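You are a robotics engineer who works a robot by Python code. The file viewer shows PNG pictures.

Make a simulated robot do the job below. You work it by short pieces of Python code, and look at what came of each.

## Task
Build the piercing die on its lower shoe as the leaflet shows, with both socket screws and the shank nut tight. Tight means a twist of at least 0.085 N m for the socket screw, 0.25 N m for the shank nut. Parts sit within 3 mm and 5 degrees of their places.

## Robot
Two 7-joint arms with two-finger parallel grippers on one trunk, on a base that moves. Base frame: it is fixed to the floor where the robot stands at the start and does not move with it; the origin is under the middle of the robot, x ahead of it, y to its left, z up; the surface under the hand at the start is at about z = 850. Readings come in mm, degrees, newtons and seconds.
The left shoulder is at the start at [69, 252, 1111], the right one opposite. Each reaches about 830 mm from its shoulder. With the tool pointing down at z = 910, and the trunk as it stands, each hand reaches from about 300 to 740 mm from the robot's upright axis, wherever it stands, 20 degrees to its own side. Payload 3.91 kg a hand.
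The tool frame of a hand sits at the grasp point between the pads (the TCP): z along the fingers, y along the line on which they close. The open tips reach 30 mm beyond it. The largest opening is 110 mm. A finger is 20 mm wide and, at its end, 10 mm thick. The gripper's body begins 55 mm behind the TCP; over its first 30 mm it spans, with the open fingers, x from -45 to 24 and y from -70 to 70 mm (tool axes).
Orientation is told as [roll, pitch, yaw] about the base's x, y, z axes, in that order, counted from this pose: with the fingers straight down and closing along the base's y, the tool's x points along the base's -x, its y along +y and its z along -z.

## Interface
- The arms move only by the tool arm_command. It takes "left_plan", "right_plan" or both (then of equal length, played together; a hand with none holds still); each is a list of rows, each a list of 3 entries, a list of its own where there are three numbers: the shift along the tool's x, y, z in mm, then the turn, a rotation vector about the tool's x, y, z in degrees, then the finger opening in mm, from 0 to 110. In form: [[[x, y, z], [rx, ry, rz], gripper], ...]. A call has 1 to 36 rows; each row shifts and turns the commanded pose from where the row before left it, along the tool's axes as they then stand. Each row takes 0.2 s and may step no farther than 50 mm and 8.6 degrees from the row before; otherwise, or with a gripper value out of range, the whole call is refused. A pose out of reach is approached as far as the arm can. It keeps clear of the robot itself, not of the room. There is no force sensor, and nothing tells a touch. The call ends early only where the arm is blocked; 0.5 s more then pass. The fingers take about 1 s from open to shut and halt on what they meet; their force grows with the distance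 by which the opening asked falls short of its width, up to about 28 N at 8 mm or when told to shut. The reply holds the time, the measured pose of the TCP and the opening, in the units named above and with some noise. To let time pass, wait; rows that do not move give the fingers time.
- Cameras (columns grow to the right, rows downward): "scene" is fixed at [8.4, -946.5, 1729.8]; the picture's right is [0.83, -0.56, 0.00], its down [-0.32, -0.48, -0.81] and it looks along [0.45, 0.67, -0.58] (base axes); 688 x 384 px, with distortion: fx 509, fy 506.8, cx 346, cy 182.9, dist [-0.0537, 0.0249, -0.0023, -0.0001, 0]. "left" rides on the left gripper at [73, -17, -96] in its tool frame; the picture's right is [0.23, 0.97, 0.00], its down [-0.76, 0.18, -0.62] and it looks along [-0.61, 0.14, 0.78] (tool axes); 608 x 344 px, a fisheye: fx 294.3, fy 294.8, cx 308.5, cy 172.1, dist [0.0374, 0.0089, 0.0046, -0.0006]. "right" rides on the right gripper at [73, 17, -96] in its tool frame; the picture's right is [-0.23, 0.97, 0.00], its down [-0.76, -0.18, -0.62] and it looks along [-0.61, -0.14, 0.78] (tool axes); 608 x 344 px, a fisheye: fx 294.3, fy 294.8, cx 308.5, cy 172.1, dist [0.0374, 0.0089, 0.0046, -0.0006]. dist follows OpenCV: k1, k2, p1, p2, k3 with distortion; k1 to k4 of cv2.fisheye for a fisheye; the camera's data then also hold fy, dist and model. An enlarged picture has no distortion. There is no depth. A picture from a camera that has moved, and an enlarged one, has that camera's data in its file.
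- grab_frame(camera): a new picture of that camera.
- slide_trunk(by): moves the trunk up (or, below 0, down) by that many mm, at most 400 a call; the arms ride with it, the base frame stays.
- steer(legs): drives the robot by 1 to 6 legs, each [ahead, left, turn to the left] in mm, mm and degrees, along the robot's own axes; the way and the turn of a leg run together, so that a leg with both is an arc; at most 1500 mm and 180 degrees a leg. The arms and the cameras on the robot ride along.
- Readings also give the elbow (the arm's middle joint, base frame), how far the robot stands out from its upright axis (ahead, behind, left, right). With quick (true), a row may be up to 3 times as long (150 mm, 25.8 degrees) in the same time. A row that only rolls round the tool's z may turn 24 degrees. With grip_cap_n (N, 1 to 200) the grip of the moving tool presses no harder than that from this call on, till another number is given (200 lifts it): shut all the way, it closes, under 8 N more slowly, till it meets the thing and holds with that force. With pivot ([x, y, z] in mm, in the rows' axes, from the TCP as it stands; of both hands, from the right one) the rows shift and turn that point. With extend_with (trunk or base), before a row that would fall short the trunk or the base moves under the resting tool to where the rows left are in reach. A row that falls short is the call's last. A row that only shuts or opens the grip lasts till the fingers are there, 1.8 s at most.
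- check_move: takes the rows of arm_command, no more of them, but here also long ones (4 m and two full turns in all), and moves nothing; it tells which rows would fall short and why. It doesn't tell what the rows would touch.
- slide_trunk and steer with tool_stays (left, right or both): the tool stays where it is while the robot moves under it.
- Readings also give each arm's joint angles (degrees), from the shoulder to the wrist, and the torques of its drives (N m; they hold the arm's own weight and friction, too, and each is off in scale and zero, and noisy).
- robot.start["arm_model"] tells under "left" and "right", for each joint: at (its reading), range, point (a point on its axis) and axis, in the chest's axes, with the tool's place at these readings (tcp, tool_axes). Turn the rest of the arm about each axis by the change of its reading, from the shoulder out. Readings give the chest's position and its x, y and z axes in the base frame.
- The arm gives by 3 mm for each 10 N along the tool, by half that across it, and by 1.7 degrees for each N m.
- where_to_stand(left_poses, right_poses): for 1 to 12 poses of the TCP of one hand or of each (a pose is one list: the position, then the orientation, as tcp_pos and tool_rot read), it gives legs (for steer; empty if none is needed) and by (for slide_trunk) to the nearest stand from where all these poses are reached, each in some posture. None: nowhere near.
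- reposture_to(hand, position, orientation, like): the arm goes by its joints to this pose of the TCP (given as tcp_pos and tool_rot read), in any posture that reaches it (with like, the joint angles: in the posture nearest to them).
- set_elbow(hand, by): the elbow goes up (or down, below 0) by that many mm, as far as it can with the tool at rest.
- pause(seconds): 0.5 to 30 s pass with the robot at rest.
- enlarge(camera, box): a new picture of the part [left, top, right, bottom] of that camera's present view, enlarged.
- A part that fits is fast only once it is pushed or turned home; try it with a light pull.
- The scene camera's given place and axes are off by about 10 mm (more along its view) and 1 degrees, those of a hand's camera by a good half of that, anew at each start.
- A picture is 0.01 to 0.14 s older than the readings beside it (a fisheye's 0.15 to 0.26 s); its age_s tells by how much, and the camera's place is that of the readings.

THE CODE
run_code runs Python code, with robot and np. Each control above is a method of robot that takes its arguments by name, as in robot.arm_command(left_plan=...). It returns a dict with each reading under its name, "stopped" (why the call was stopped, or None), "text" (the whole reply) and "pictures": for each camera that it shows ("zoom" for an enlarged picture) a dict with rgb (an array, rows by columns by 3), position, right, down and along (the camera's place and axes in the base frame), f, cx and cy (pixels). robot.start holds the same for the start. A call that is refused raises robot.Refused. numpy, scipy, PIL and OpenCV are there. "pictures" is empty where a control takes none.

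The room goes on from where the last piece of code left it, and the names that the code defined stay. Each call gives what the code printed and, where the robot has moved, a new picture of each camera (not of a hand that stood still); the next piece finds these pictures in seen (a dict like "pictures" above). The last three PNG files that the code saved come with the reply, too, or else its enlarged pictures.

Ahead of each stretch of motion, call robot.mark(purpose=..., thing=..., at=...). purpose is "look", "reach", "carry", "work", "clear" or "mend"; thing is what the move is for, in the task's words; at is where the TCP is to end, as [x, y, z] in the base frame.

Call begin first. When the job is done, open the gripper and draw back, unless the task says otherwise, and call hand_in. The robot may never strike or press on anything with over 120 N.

Request:
begin()

```text
The code runs in /workdir/runs/start0.
time: 0.0
left_tcp_pos: [427.3, 365.9, 1134.7]
left_tool_rot: [0.0, 0.1, 0.1]
left_grip_width: 110.2
left_joint angles: [8.6, 123.8, 38.5, 106.2, 124.1, -93.4, 34.5]
left_joint torques: [9.6, 9.42, 6.04, -5.56, -0.04, -0.08, 0.0]
left_elbow: [161.1, 518.2, 1290.9]
right_tcp_pos: [427.1, -61.2, 1137.8]
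right_tool_rot: [0.1, 0.0, -0.1]
right_grip_width: 110.0
right_joint angles: [130.7, 18.9, -65.7, 99.4, -72.9, 115.2, -93.1]
right_joint torques: [16.38, -2.38, 7.54, -2.54, 0.16, 0.01, 0.02]
right_elbow: [380.5, -334.8, 1188.1]
trunk travel left (down, up): [-375.0, 139.0]
robot x, y, heading: [2.1, 0.4, -0.0]
stands out: [479.0, 300.0, 599.0, 404.0]
chest position: [51.6, 0.3, 1120.1]
chest axes: [[0.8749, 0.0, -0.4843], [0.0, 1.0, 0.0], [0.4843, 0.0, 0.8749]]
at 0 s; pictures: scene, right, left
```

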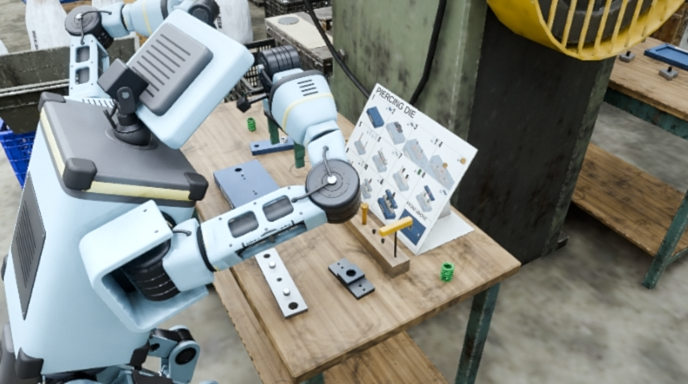

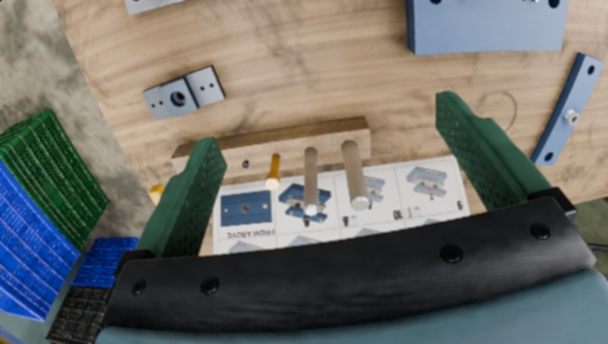

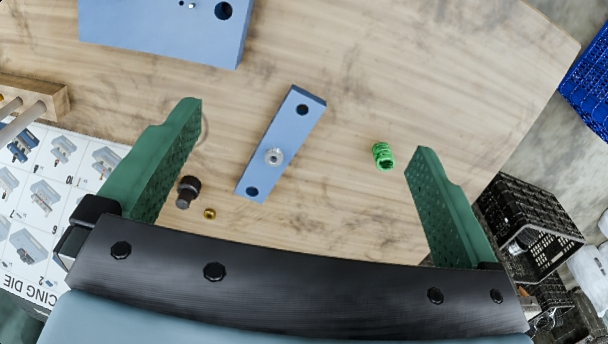

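```python
from PIL import Image
import os
print(robot.start.keys())
print(robot.start['arm_model'])
for k,v in robot.start['pictures'].items():
    print(k,{a:b for a,b in v.items() if a!='rgb'})
r=robot.enlarge(camera='scene',box=[335,75,490,260])
print(r['text'])
print({a:b for a,b in r['pictures']['zoom'].items() if a!='rgb'}, r['pictures']['zoom']['rgb'].shape)
```

```text
dict_keys(['stopped', 'text', 'time', 'left_tcp_pos', 'left_tool_rot', 'left_grip_width', 'left_joint angles', 'left_joint torques', 'left_elbow', 'right_tcp_pos', 'right_tool_rot', 'right_grip_width', 'right_joint angles', 'right_joint torques', 'right_elbow', 'trunk travel left (down, up)', 'robot x, y, heading', 'stands out', 'chest position', 'chest axes', 'pictures', 'arm_model'])
{'left': {'at': [8.59, 123.76, 38.54, 106.24, 124.08, -93.36, 34.55], 'range': [[-66.0, 170.0], [-23.0, 147.0], [-147.0, 147.0], [2.0, 144.0], [-164.0, 164.0], [-115.0, 115.0], [-172.0, 172.0]], 'point': [[20.0, 182.0, 0.0], [20.0, 252.0, 0.0], [11.7, 335.0, 54.9], [13.3, 518.3, 201.7], [84.7, 483.8, 267.1], [229.1, 365.8, 361.1], [255.8, 365.8, 313.0]], 'axis': [[0.0, -1.0, 0.0], [0.9888, 0.0, 0.1494], [0.083, -0.8314, -0.5494], [0.7132, 0.4346, -0.55], [-0.6915, 0.5649, -0.4502], [-0.4949, -0.8245, -0.2744], [-0.4848, -0.0001, 0.8746]], 'slides': [False, False, False, False, False, False, False], 'tcp': [321.3, 365.8, 195.0], 'tool_axes': [[-0.8746, -0.0014, -0.4848], [-0.0013, 1.0, -0.0006], [0.4848, 0.0001, -0.8746]]}, 'right': {'at': [130.73, 18.92, -65.66, 99.41, -72.93, 115.16, -93.14], 'range': [[-66.0, 170.0], [-23.0, 147.0], [-147.0, 147.0], [2.0, 144.0], [-164.0, 164.0], [-115.0, 115.0], [-172.0, 172.0]], 'point': [[20.0, -182.0, 0.0], [20.0, -252.0, 0.0], [91.6, -284.4, 61.6], [257.2, -334.0, 220.6], [262.3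, -250.6, 280.4], [228.6, -61.9, 363.4], [255.2, -61.9, 315.3]], 'axis': [[0.0, -1.0, 0.0], [0.6524, 0.0, -0.7578], [0.7169, -0.3242, 0.6172], [-0.6957, -0.39, 0.6033], [-0.1617, 0.9033, 0.3974], [-0.8733, 0.0566, -0.4839], [0.4847, 0.0009, -0.8747]], 'slides': [False, False, False, False, False, False, False], 'tcp': [320.7, -61.7, 197.2], 'tool_axes': [[-0.8747, 0.0018, -0.4847], [0.0011, 1.0, 0.0017], [0.4847, 0.0009, -0.8747]]}}
scene {'position': array([   8.4, -946.5, 1729.8]), 'right': array([ 0.83  , -0.5578,  0.    ]), 'down': array([-0.3246, -0.4831, -0.8132]), 'along': array([ 0.4535,  0.6749, -0.582 ]), 'f': 509.0, 'cx': 346.0, 'cy': 182.9, 'fy': 506.8, 'dist': array([-0.0537,  0.0249, -0.0023, -0.0001,  0.    ]), 'model': 'radial', 'age_s': 0.034}
right {'position': array([ 355.4,  -44.2, 1234.9]), 'right': array([2.288e-01, 9.734e-01, 6.000e-04]), 'down': array([ 0.7611, -0.1793,  0.6233]), 'along': array([ 0.6068, -0.1423, -0.782 ]), 'f': 294.3, 'cx': 308.5, 'cy': 172.1, 'fy': 294.8, 'dist': array([ 0.0374,  0.0089,  0.0046, -0.0006]), 'model': 'fisheye', 'age_s': 0.19}
left {'position': array([ 353.8,  349.6, 1229.9]), 'right': array([-0.2289,  0.9734, -0.0014]), 'down': array([0.761 , 0.1798, 0.6234]), 'along': array([ 0.6071,  0.1416, -0.7819]), 'f': 294.3, 'cx': 308.5, 'cy': 172.1, 'fy': 294.8, 'dist': array([ 0.0374,  0.0089,  0.0046, -0.0006]), 'model': 'fisheye', 'age_s': 0.233}
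2.05 times; it has an f, cx and cy of its own
{'position': array([   8.4, -946.5, 1729.8]), 'right': array([ 0.83  , -0.5578,  0.    ]), 'down': array([-0.3246, -0.4831, -0.8132]), 'along': array([ 0.4535,  0.6749, -0.582 ]), 'f': 1041.2, 'cx': 206.9, 'cy': 222.4, 'age_s': 0.034} (382, 688, 3)
at 0 s; pictures: 002_zoom.png
```

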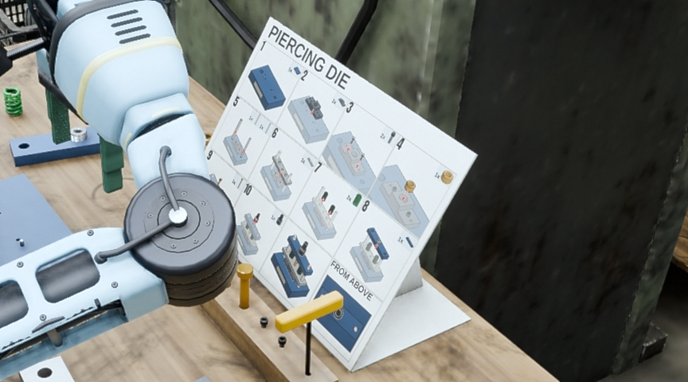

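```python
def Z(cam,box,name=None,scale=1):
    r=robot.enlarge(camera=cam,box=box)
    p=r['pictures']['zoom']
    if name:
        im=Image.fromarray(p['rgb'])
        if scale!=1: im=im.resize((int(im.width*scale),int(im.height*scale)),Image.LANCZOS)
        im.save(name)
    return p
a=Z('scene',[355,95,435,145],'a.png',2)
b=Z('scene',[385,125,475,185],'b.png',2)
c=Z('scene',[340,135,420,195],'c.png',2)
```

```text
at 0 s; pictures: a.png, b.png, c.png
```

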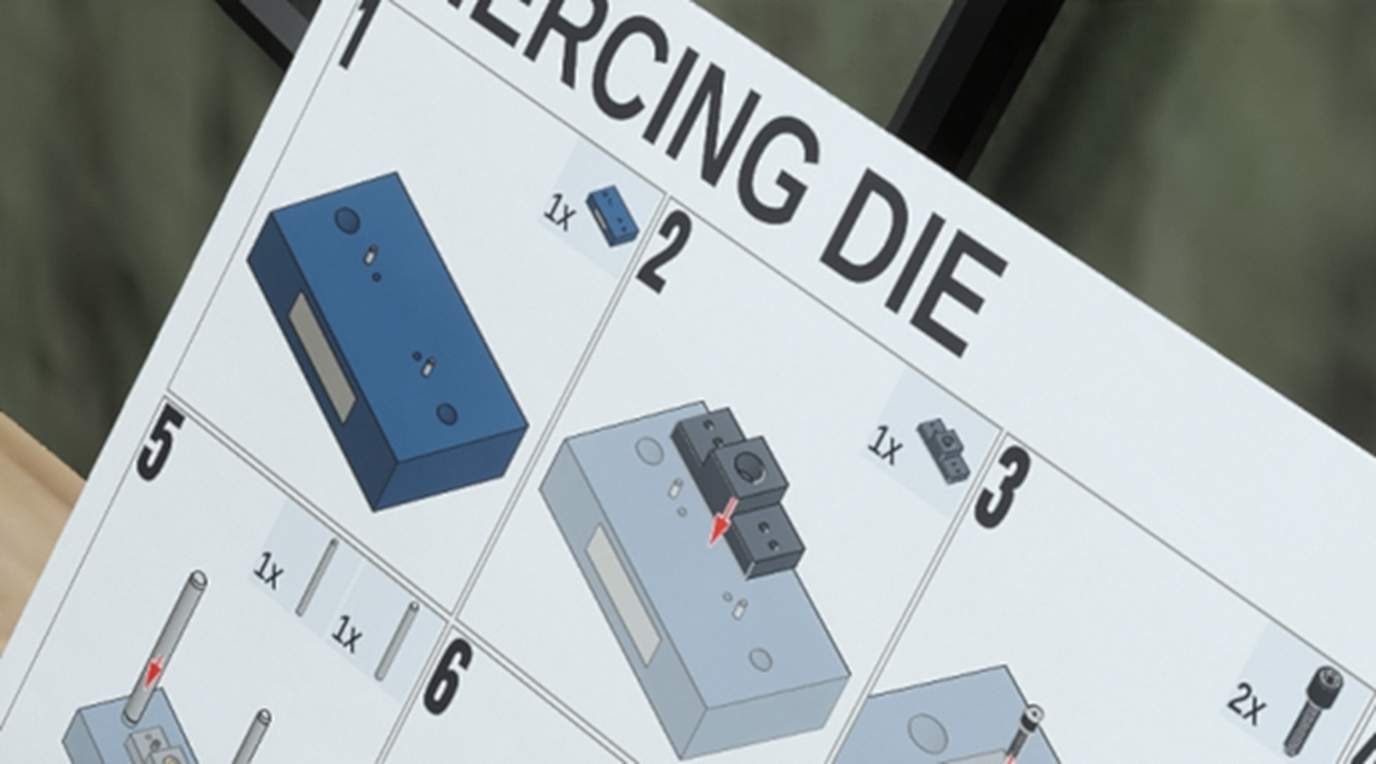

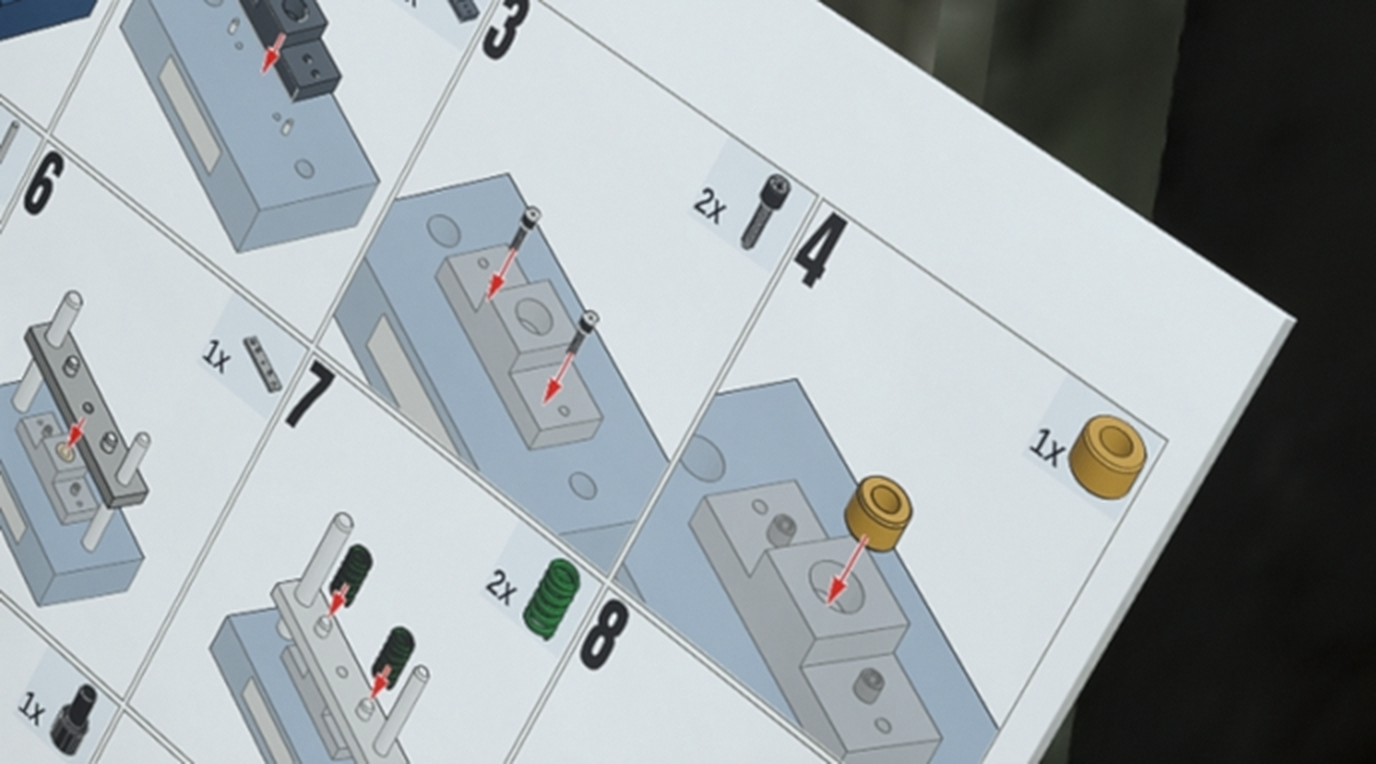

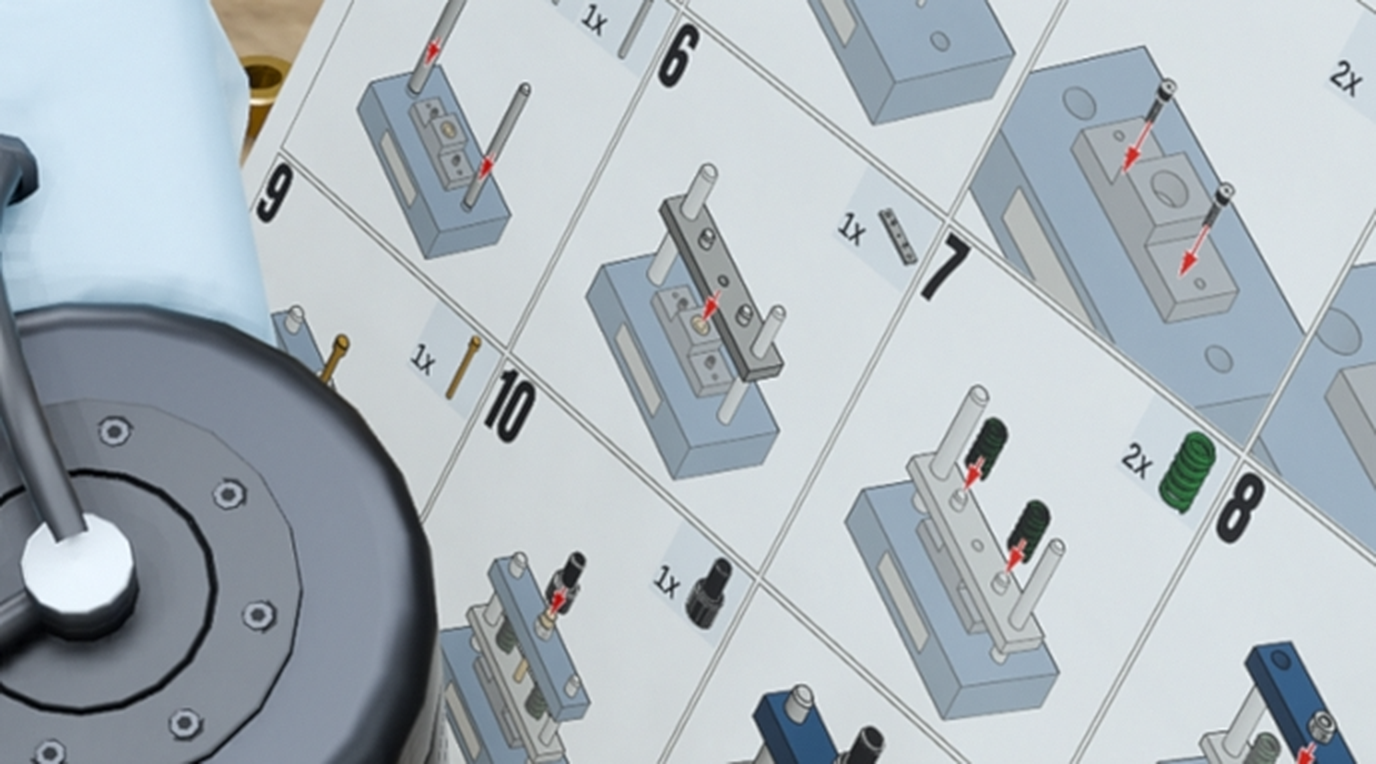

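```python
a=Z('scene',[365,175,455,255],'a.png',2)
b=Z('scene',[340,195,470,295],'b.png',2)
c=Z('scene',[235,235,385,325],'c.png',2)
```

```text
at 0 s; pictures: a.png, b.png, c.png
```

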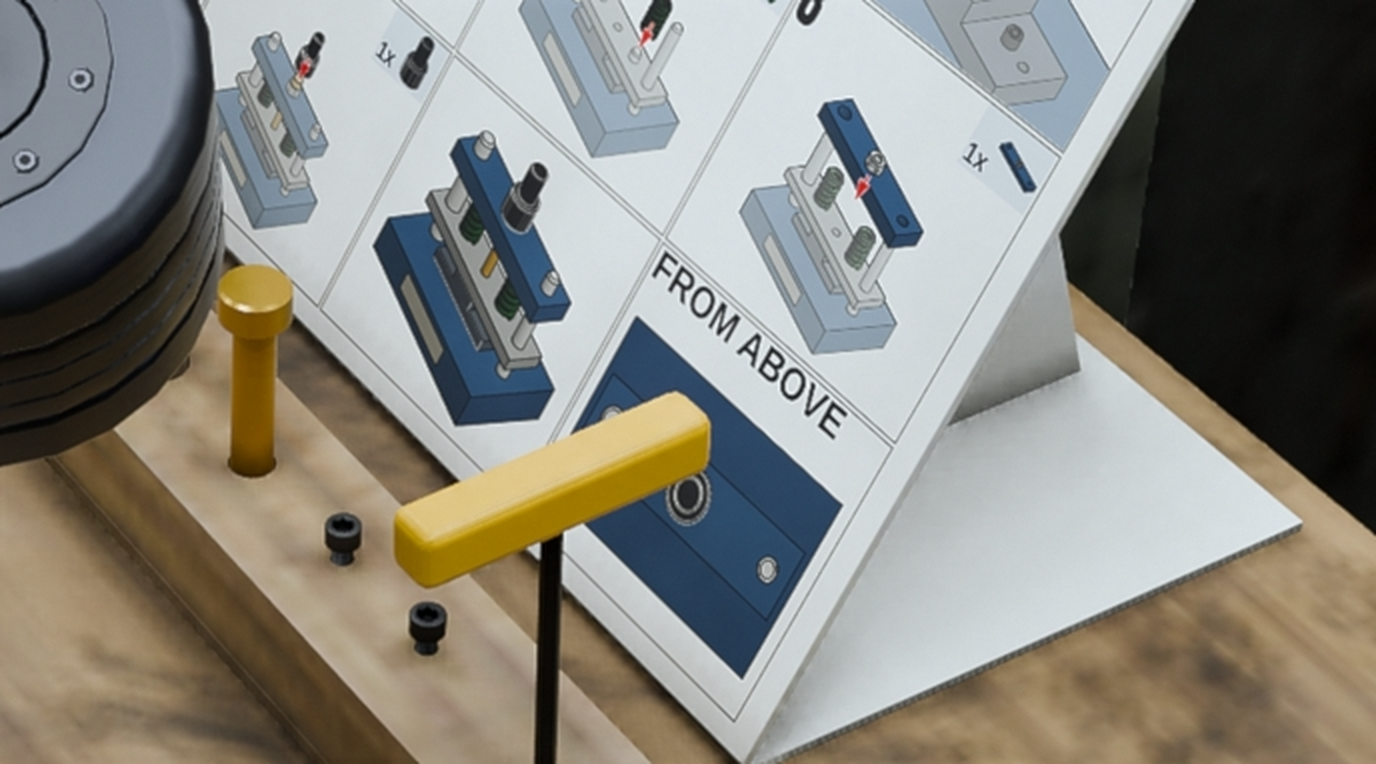

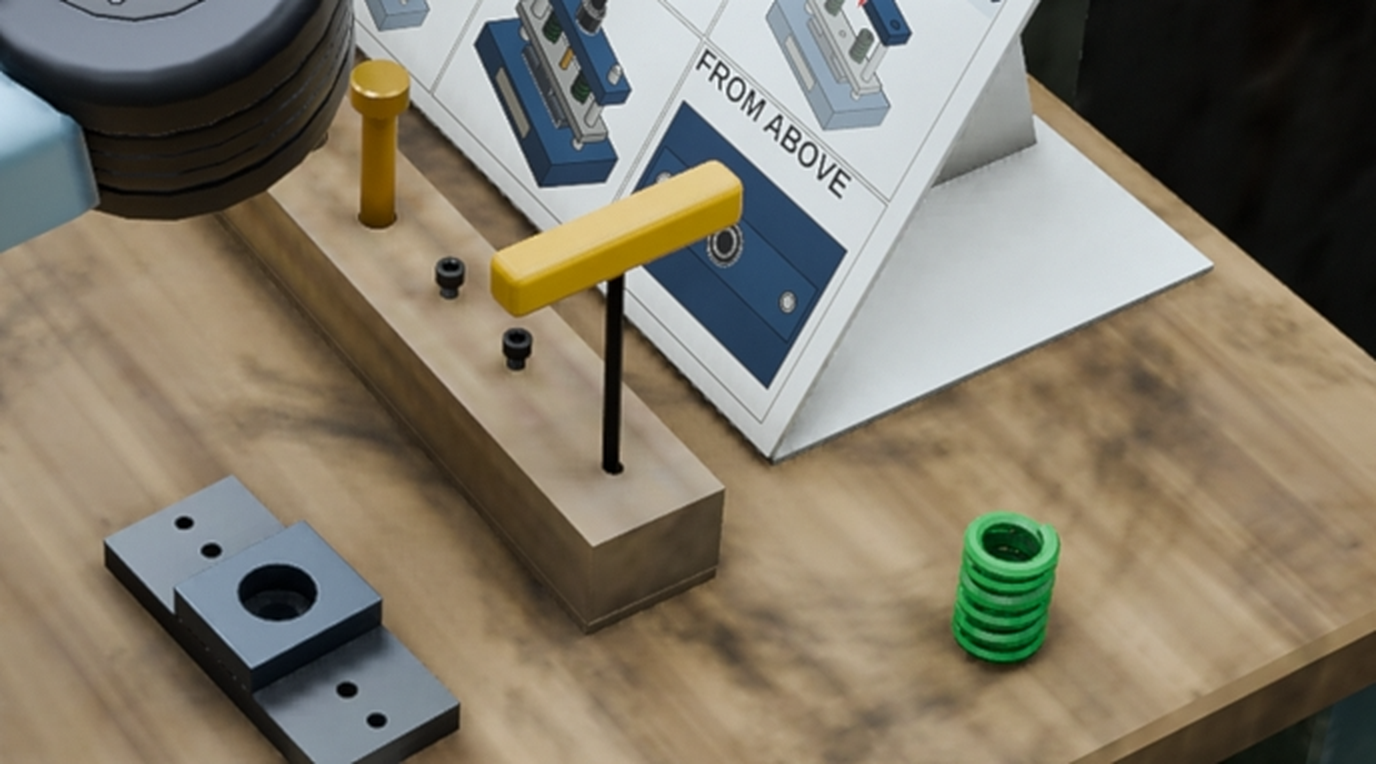

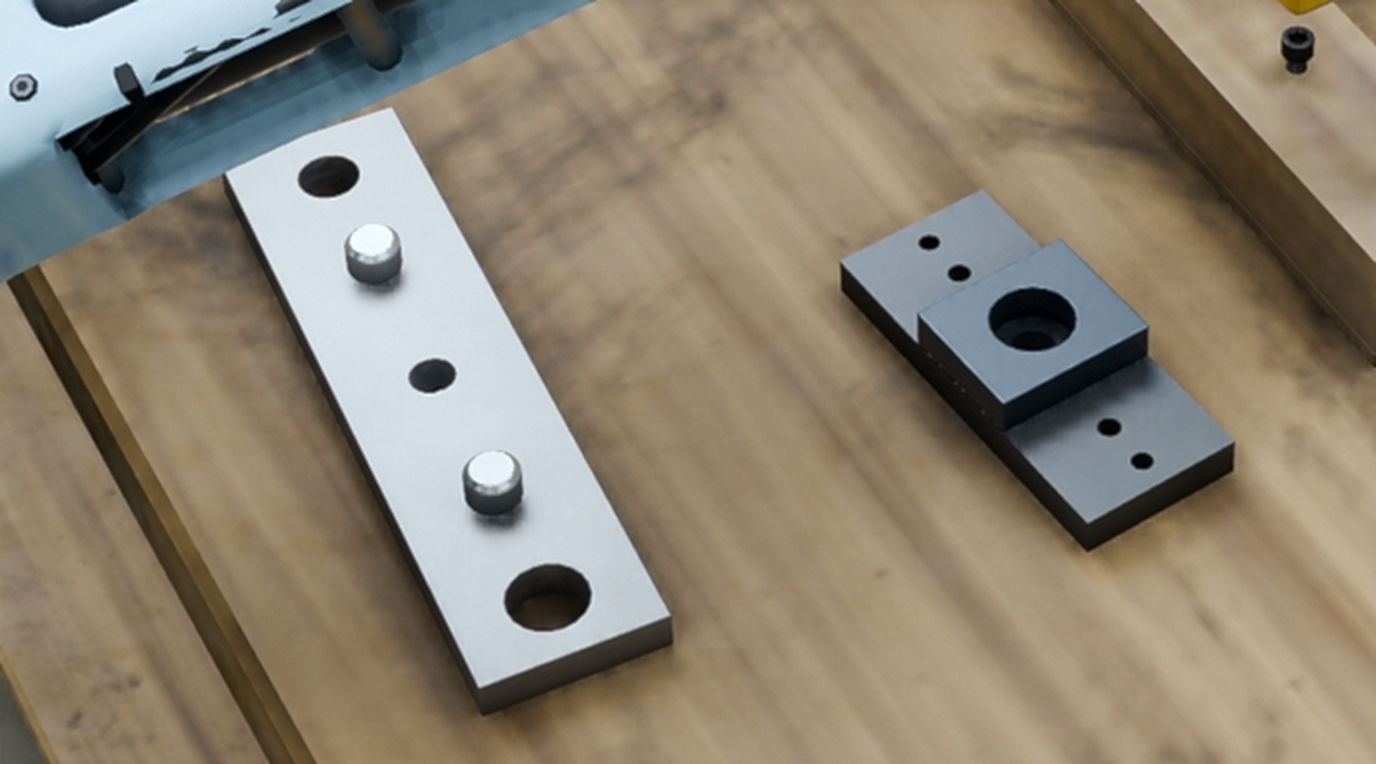

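```python
a=Z('right',[130,100,400,250],'a.png',2)
b=Z('left',[140,70,420,230],'b.png',2)
c=Z('scene',[200,100,330,220],'c.png',2)
```

```text
at 0 s; pictures: a.png, b.png, c.png
```

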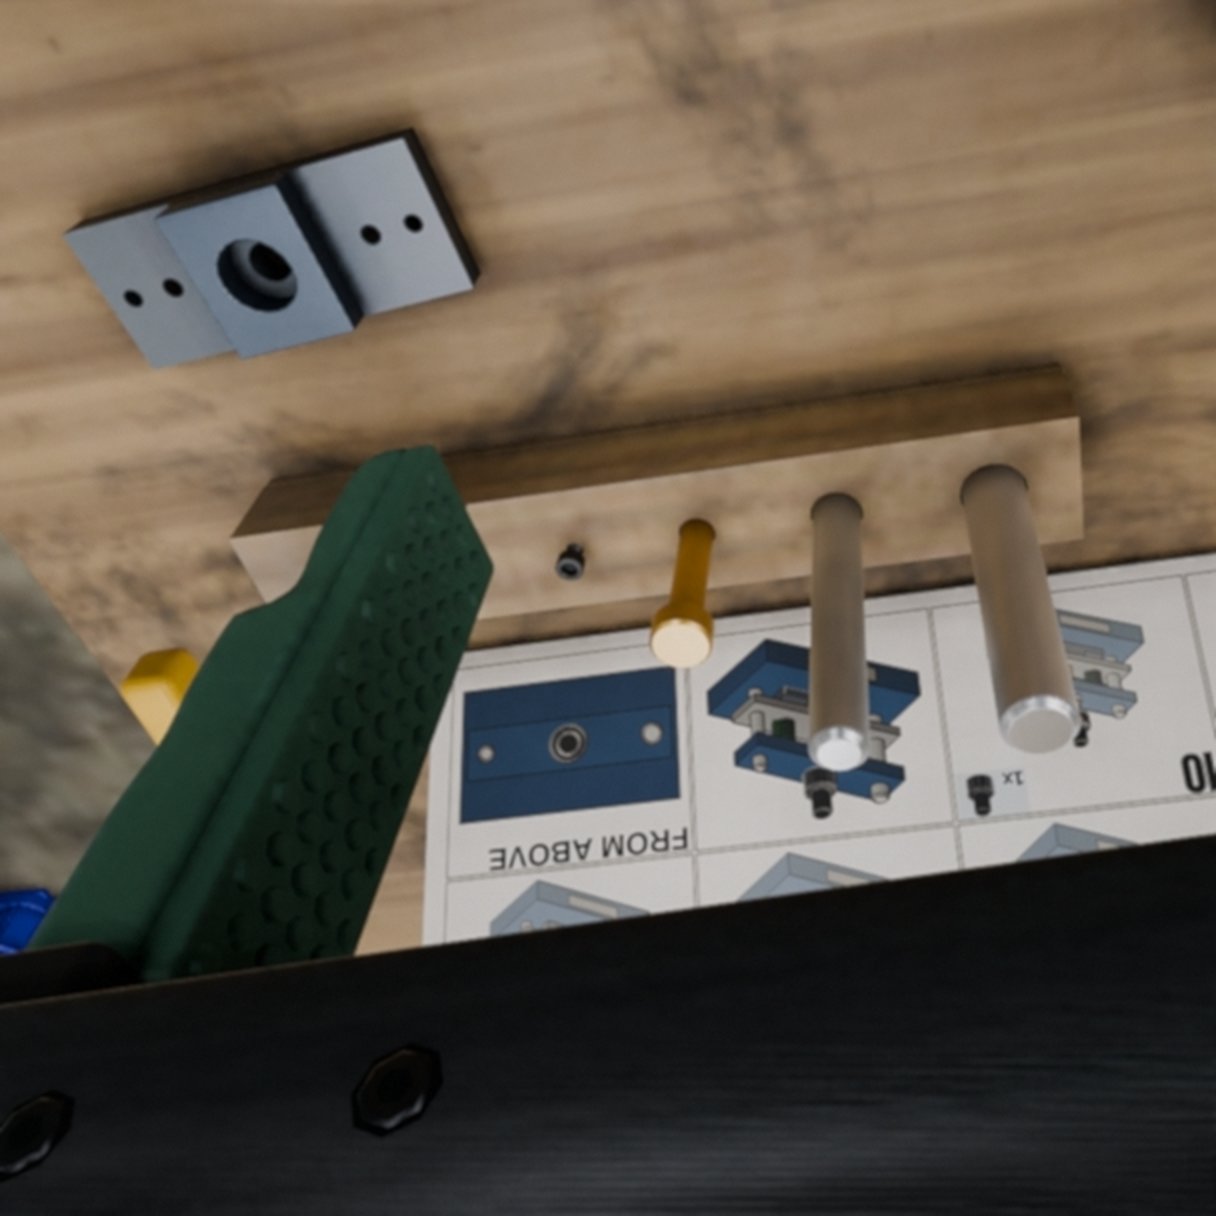

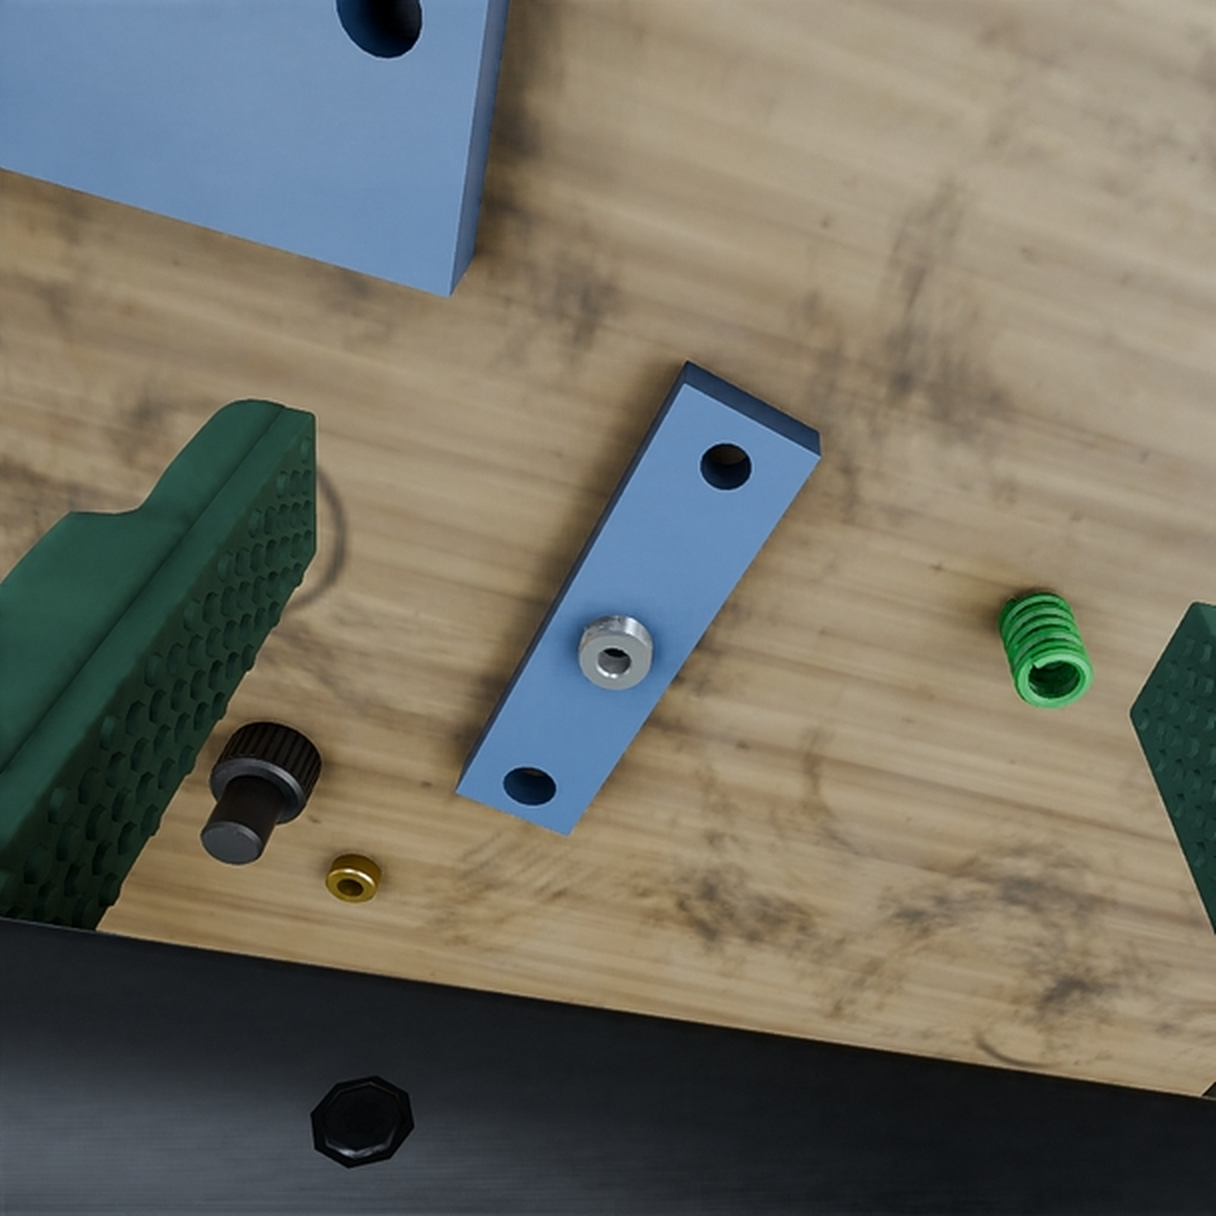

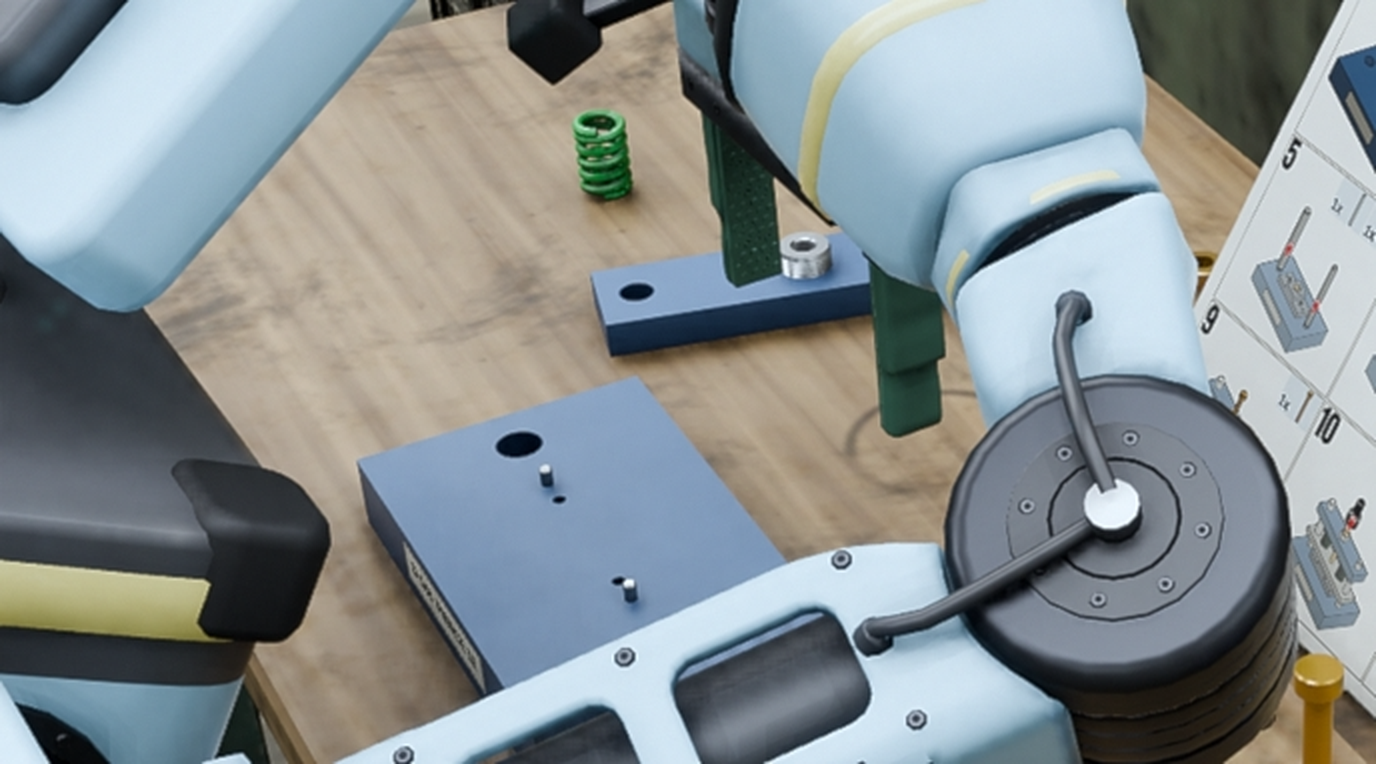

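```python
lib = r'''
import numpy as np, cv2, pickle, os
from PIL import Image, ImageDraw
from scipy.spatial.transform import Rotation as Rot
from scipy.optimize import least_squares
np.set_printoptions(precision=2,suppress=True,linewidth=160)
R0=np.diag([-1.,1,-1])
def rpy2R(r): return Rot.from_euler('xyz',r,degrees=True).as_matrix()@R0
def R2rpy(R): return Rot.from_matrix(R@R0).as_euler('xyz',degrees=True)
def camR(p):
    M=np.array([p['right'],p['down'],p['along']],float).T
    u,s,vt=np.linalg.svd(M); return u@vt
def pix2cam(p,uv):
    uv=np.atleast_2d(np.array(uv,float))
    K=np.array([[p['f'],0,p['cx']],[0,p.get('fy',p['f']),p['cy']],[0,0,1]])
    m=p.get('model')
    if m=='fisheye':
        x=(uv[:,0]-K[0,2])/K[0,0]; y=(uv[:,1]-K[1,2])/K[1,1]
        rd=np.hypot(x,y); th=rd.copy(); k=p['dist']
        for i in range(20):
            th=rd/(1+k[0]*th**2+k[1]*th**4+k[2]*th**6+k[3]*th**8)
        s=np.sin(th)/np.maximum(rd,1e-9)
        d=np.c_[x*s,y*s,np.cos(th)]
    elif m=='radial':
        n=cv2.undistortPoints(uv.reshape(-1,1,2),K,np.array(p['dist'])).reshape(-1,2)
        d=np.c_[n,np.ones(len(n))]
    else:
        d=np.c_[(uv[:,0]-K[0,2])/K[0,0],(uv[:,1]-K[1,2])/K[1,1],np.ones(len(uv))]
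    return d/np.linalg.norm(d,axis=1)[:,None]
def cam2pix(p,c):
    c=np.atleast_2d(c); m=p.get('model'); fx=p['f']; fy=p.get('fy',fx)
    if m=='fisheye':
        r=np.hypot(c[:,0],c[:,1]); th=np.arctan2(r,c[:,2]); k=p['dist']
        rd=th*(1+k[0]*th**2+k[1]*th**4+k[2]*th**6+k[3]*th**8)
        s=rd/np.maximum(r,1e-9); x=c[:,0]*s; y=c[:,1]*s
    else:
        x=c[:,0]/c[:,2]; y=c[:,1]/c[:,2]
        if m=='radial':
            k1,k2,p1,p2,k3=p['dist']; r2=x*x+y*y; g=1+k1*r2+k2*r2**2+k3*r2**3
            x,y=x*g+2*p1*x*y+p2*(r2+2*x*x), y*g+p1*(r2+2*y*y)+2*p2*x*y
    return np.c_[x*fx+p['cx'],y*fy+p['cy']]
def ray(p,uv): return np.array(p['position'],float), pix2cam(p,uv)@camR(p).T
def proj(p,X): return cam2pix(p,(np.atleast_2d(np.array(X,float))-p['position'])@camR(p))
def onz(p,uv,z):
    o,d=ray(p,uv); t=(z-o[2])/d[:,2]; return (o+d*t[:,None]).squeeze()
def tri(obs):
    A=np.zeros((3,3)); b=np.zeros(3); L=[]
    for p,uv in obs:
        o,d=ray(p,uv); d=d[0]; M=np.eye(3)-np.outer(d,d); A+=M; b+=M@o; L.append((M,o))
    X=np.linalg.solve(A,b); return X,np.array([np.linalg.norm(M@(X-o)) for M,o in L])
def meta(p): return {a:b for a,b in p.items() if a!='rgb'}
'''
open('lib.py','w').write(lib); exec(lib)
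S0=robot.start['pictures']
for c in ['left','right']:
    p=Z(c,[200,100,300,200]); print(meta(p),p['rgb'].shape)
    p=Z(c,[0,0,100,100]); print(meta(p),p['rgb'].shape)
sc=S0['scene'];L=S0['left'];Rr=S0['right']
print('spring R',onz(sc,[446,279],850))
print('spring L',onz(sc,[252,129],850),onz(L,[381,149],850))
print('die',onz(sc,[351,273],875),onz(Rr,[178,99],875))
print('strip',onz(sc,[[266,252],[293,306],[280,278]],862))
print('upper',onz(L,[[302,110],[252,191]],870))
print('nut',onz(L,[189,185],850),'button',onz(L,[209,213],860))
print('shoe',onz(L,[[223,11],[236,69],[77,40]],890),onz(Rr,[[415,54],[561,50]],890))
print('rack',onz(Rr,[[352,144],[310,151],[276,156],[246,163]],880),onz(sc,[395,256],880))
```

```text
{'position': array([ 353.8,  349.6, 1229.9]), 'right': array([-0.23,  0.97, -0.  ]), 'down': array([0.76, 0.18, 0.62]), 'along': array([ 0.61,  0.14, -0.78]), 'f': 1678.0, 'cx': 656.5, 'cy': 438.8, 'age_s': 0.233} (608, 608, 3)
{'position': array([ 353.8,  349.6, 1229.9]), 'right': array([-0.23,  0.97, -0.  ]), 'down': array([0.76, 0.18, 0.62]), 'along': array([ 0.61,  0.14, -0.78]), 'f': 328.4, 'cx': 704.2, 'cy': 704.2, 'age_s': 0.233} (608, 608, 3)
{'position': array([ 355.4,  -44.2, 1234.9]), 'right': array([0.23, 0.97, 0.  ]), 'down': array([ 0.76, -0.18,  0.62]), 'along': array([ 0.61, -0.14, -0.78]), 'f': 1678.0, 'cx': 656.5, 'cy': 438.8, 'age_s': 0.19} (608, 608, 3)
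{'position': array([ 355.4,  -44.2, 1234.9]), 'right': array([0.23, 0.97, 0.  ]), 'down': array([ 0.76, -0.18,  0.62]), 'along': array([ 0.61, -0.14, -0.78]), 'f': 328.4, 'cx': 704.2, 'cy': 704.2, 'age_s': 0.19} (608, 608, 3)
spring R [ 671.45 -382.3   850.  ]
spring L [602.46 526.54 850.  ] [576.94 519.39 850.  ]
die [ 483.24 -260.67  875.  ] [ 466.28 -257.02  875.  ]
strip [[ 356.76  -74.39  862.  ]
 [ 327.94 -262.48  862.  ]
 [ 344.04 -171.68  862.  ]]
upper [[530.71 381.63 870.  ]
 [694.17 332.17 870.  ]]
nut [727.28 215.36 850.  ] button [780.53 255.92 860.  ]
shoe [[415.89 265.54 890.  ]
 [483.21 289.67 890.  ]
 [470.49  61.   890.  ]] [[474.3   61.06 890.  ]
 [490.5  290.61 890.  ]]
rack [[ 594.75  -35.67  880.  ]
 [ 593.01  -97.61  880.  ]
 [ 590.06 -148.72  880.  ]
 [ 591.71 -197.48  880.  ]] [ 599.55 -276.94  880.  ]
at 0 s; pictures: 013_zoom.png, 014_zoom.png, 015_zoom.png
```

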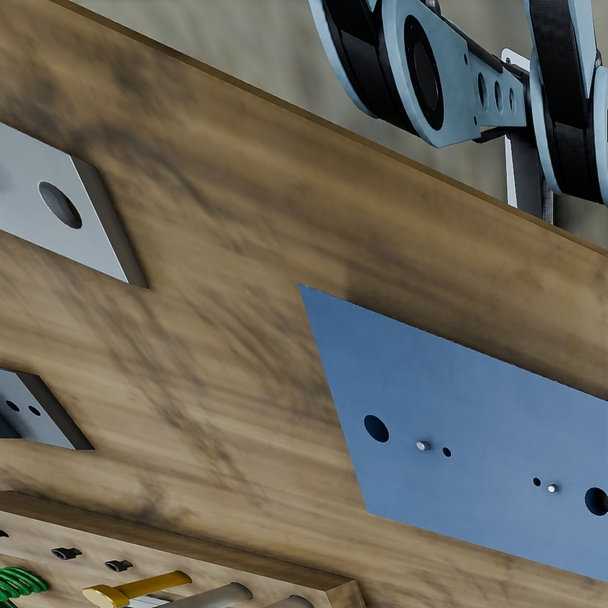

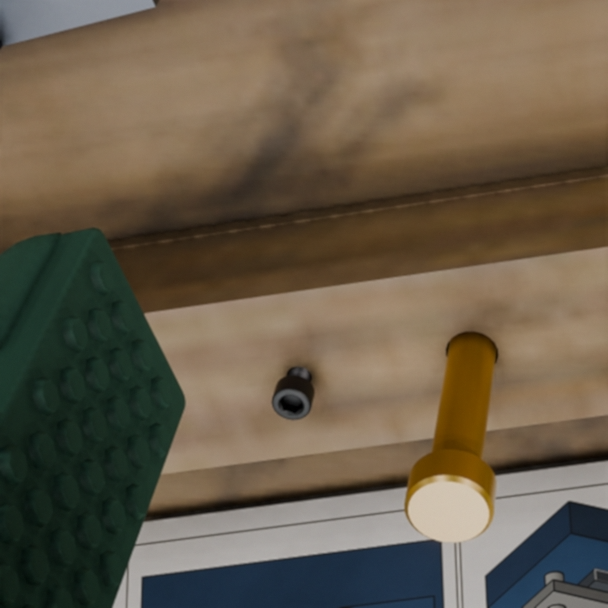

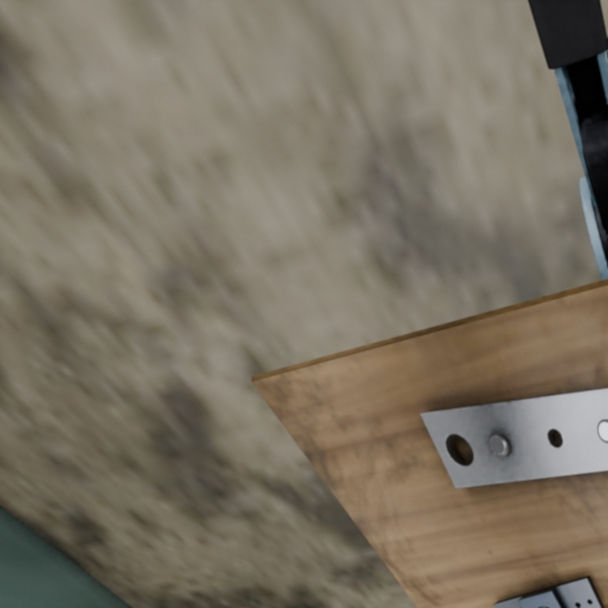

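```python
lib2 = r'''
def save(p,name,scale=2,pts=None,grid=0):
    im=Image.fromarray(p['rgb']); im=im.resize((int(im.width*scale),int(im.height*scale)),Image.LANCZOS)
    d=ImageDraw.Draw(im)
    if pts is not None:
        for u,v in np.atleast_2d(pts):
            u=(u+.5)*scale-.5; v=(v+.5)*scale-.5
            d.line([u-5,v,u+5,v],fill=(255,0,0)); d.line([u,v-5,u,v+5],fill=(255,0,0))
    im.save(name)
def zoombox(cam,box):
    return robot.enlarge(camera=cam,box=[float(b) for b in box])['pictures']['zoom']
'''
exec(lib2)
for cam,box in [('left',[70,0,250,75]),('right',[400,0,580,65])]:
    p=zoombox(cam,box); print(meta(p)); save(p,cam+'.png')
try:
    p=zoombox('left',[70,-30,250,75]); print(meta(p))
except Exception as e: print(e)
```

```text
{'position': array([ 353.8,  349.6, 1229.9]), 'right': array([-0.23,  0.97, -0.  ]), 'down': array([0.76, 0.18, 0.62]), 'along': array([ 0.61,  0.14, -0.78]), 'f': 645.9, 'cx': 742.0, 'cy': 682.4, 'age_s': 0.233}
{'position': array([ 355.4,  -44.2, 1234.9]), 'right': array([0.23, 0.97, 0.  ]), 'down': array([ 0.76, -0.18,  0.62]), 'along': array([ 0.61, -0.14, -0.78]), 'f': 558.4, 'cx': -186.3, 'cy': 663.8, 'age_s': 0.19}
-30.0 is not a number from 0 to 344
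at 0 s; pictures: left.png, right.png
```

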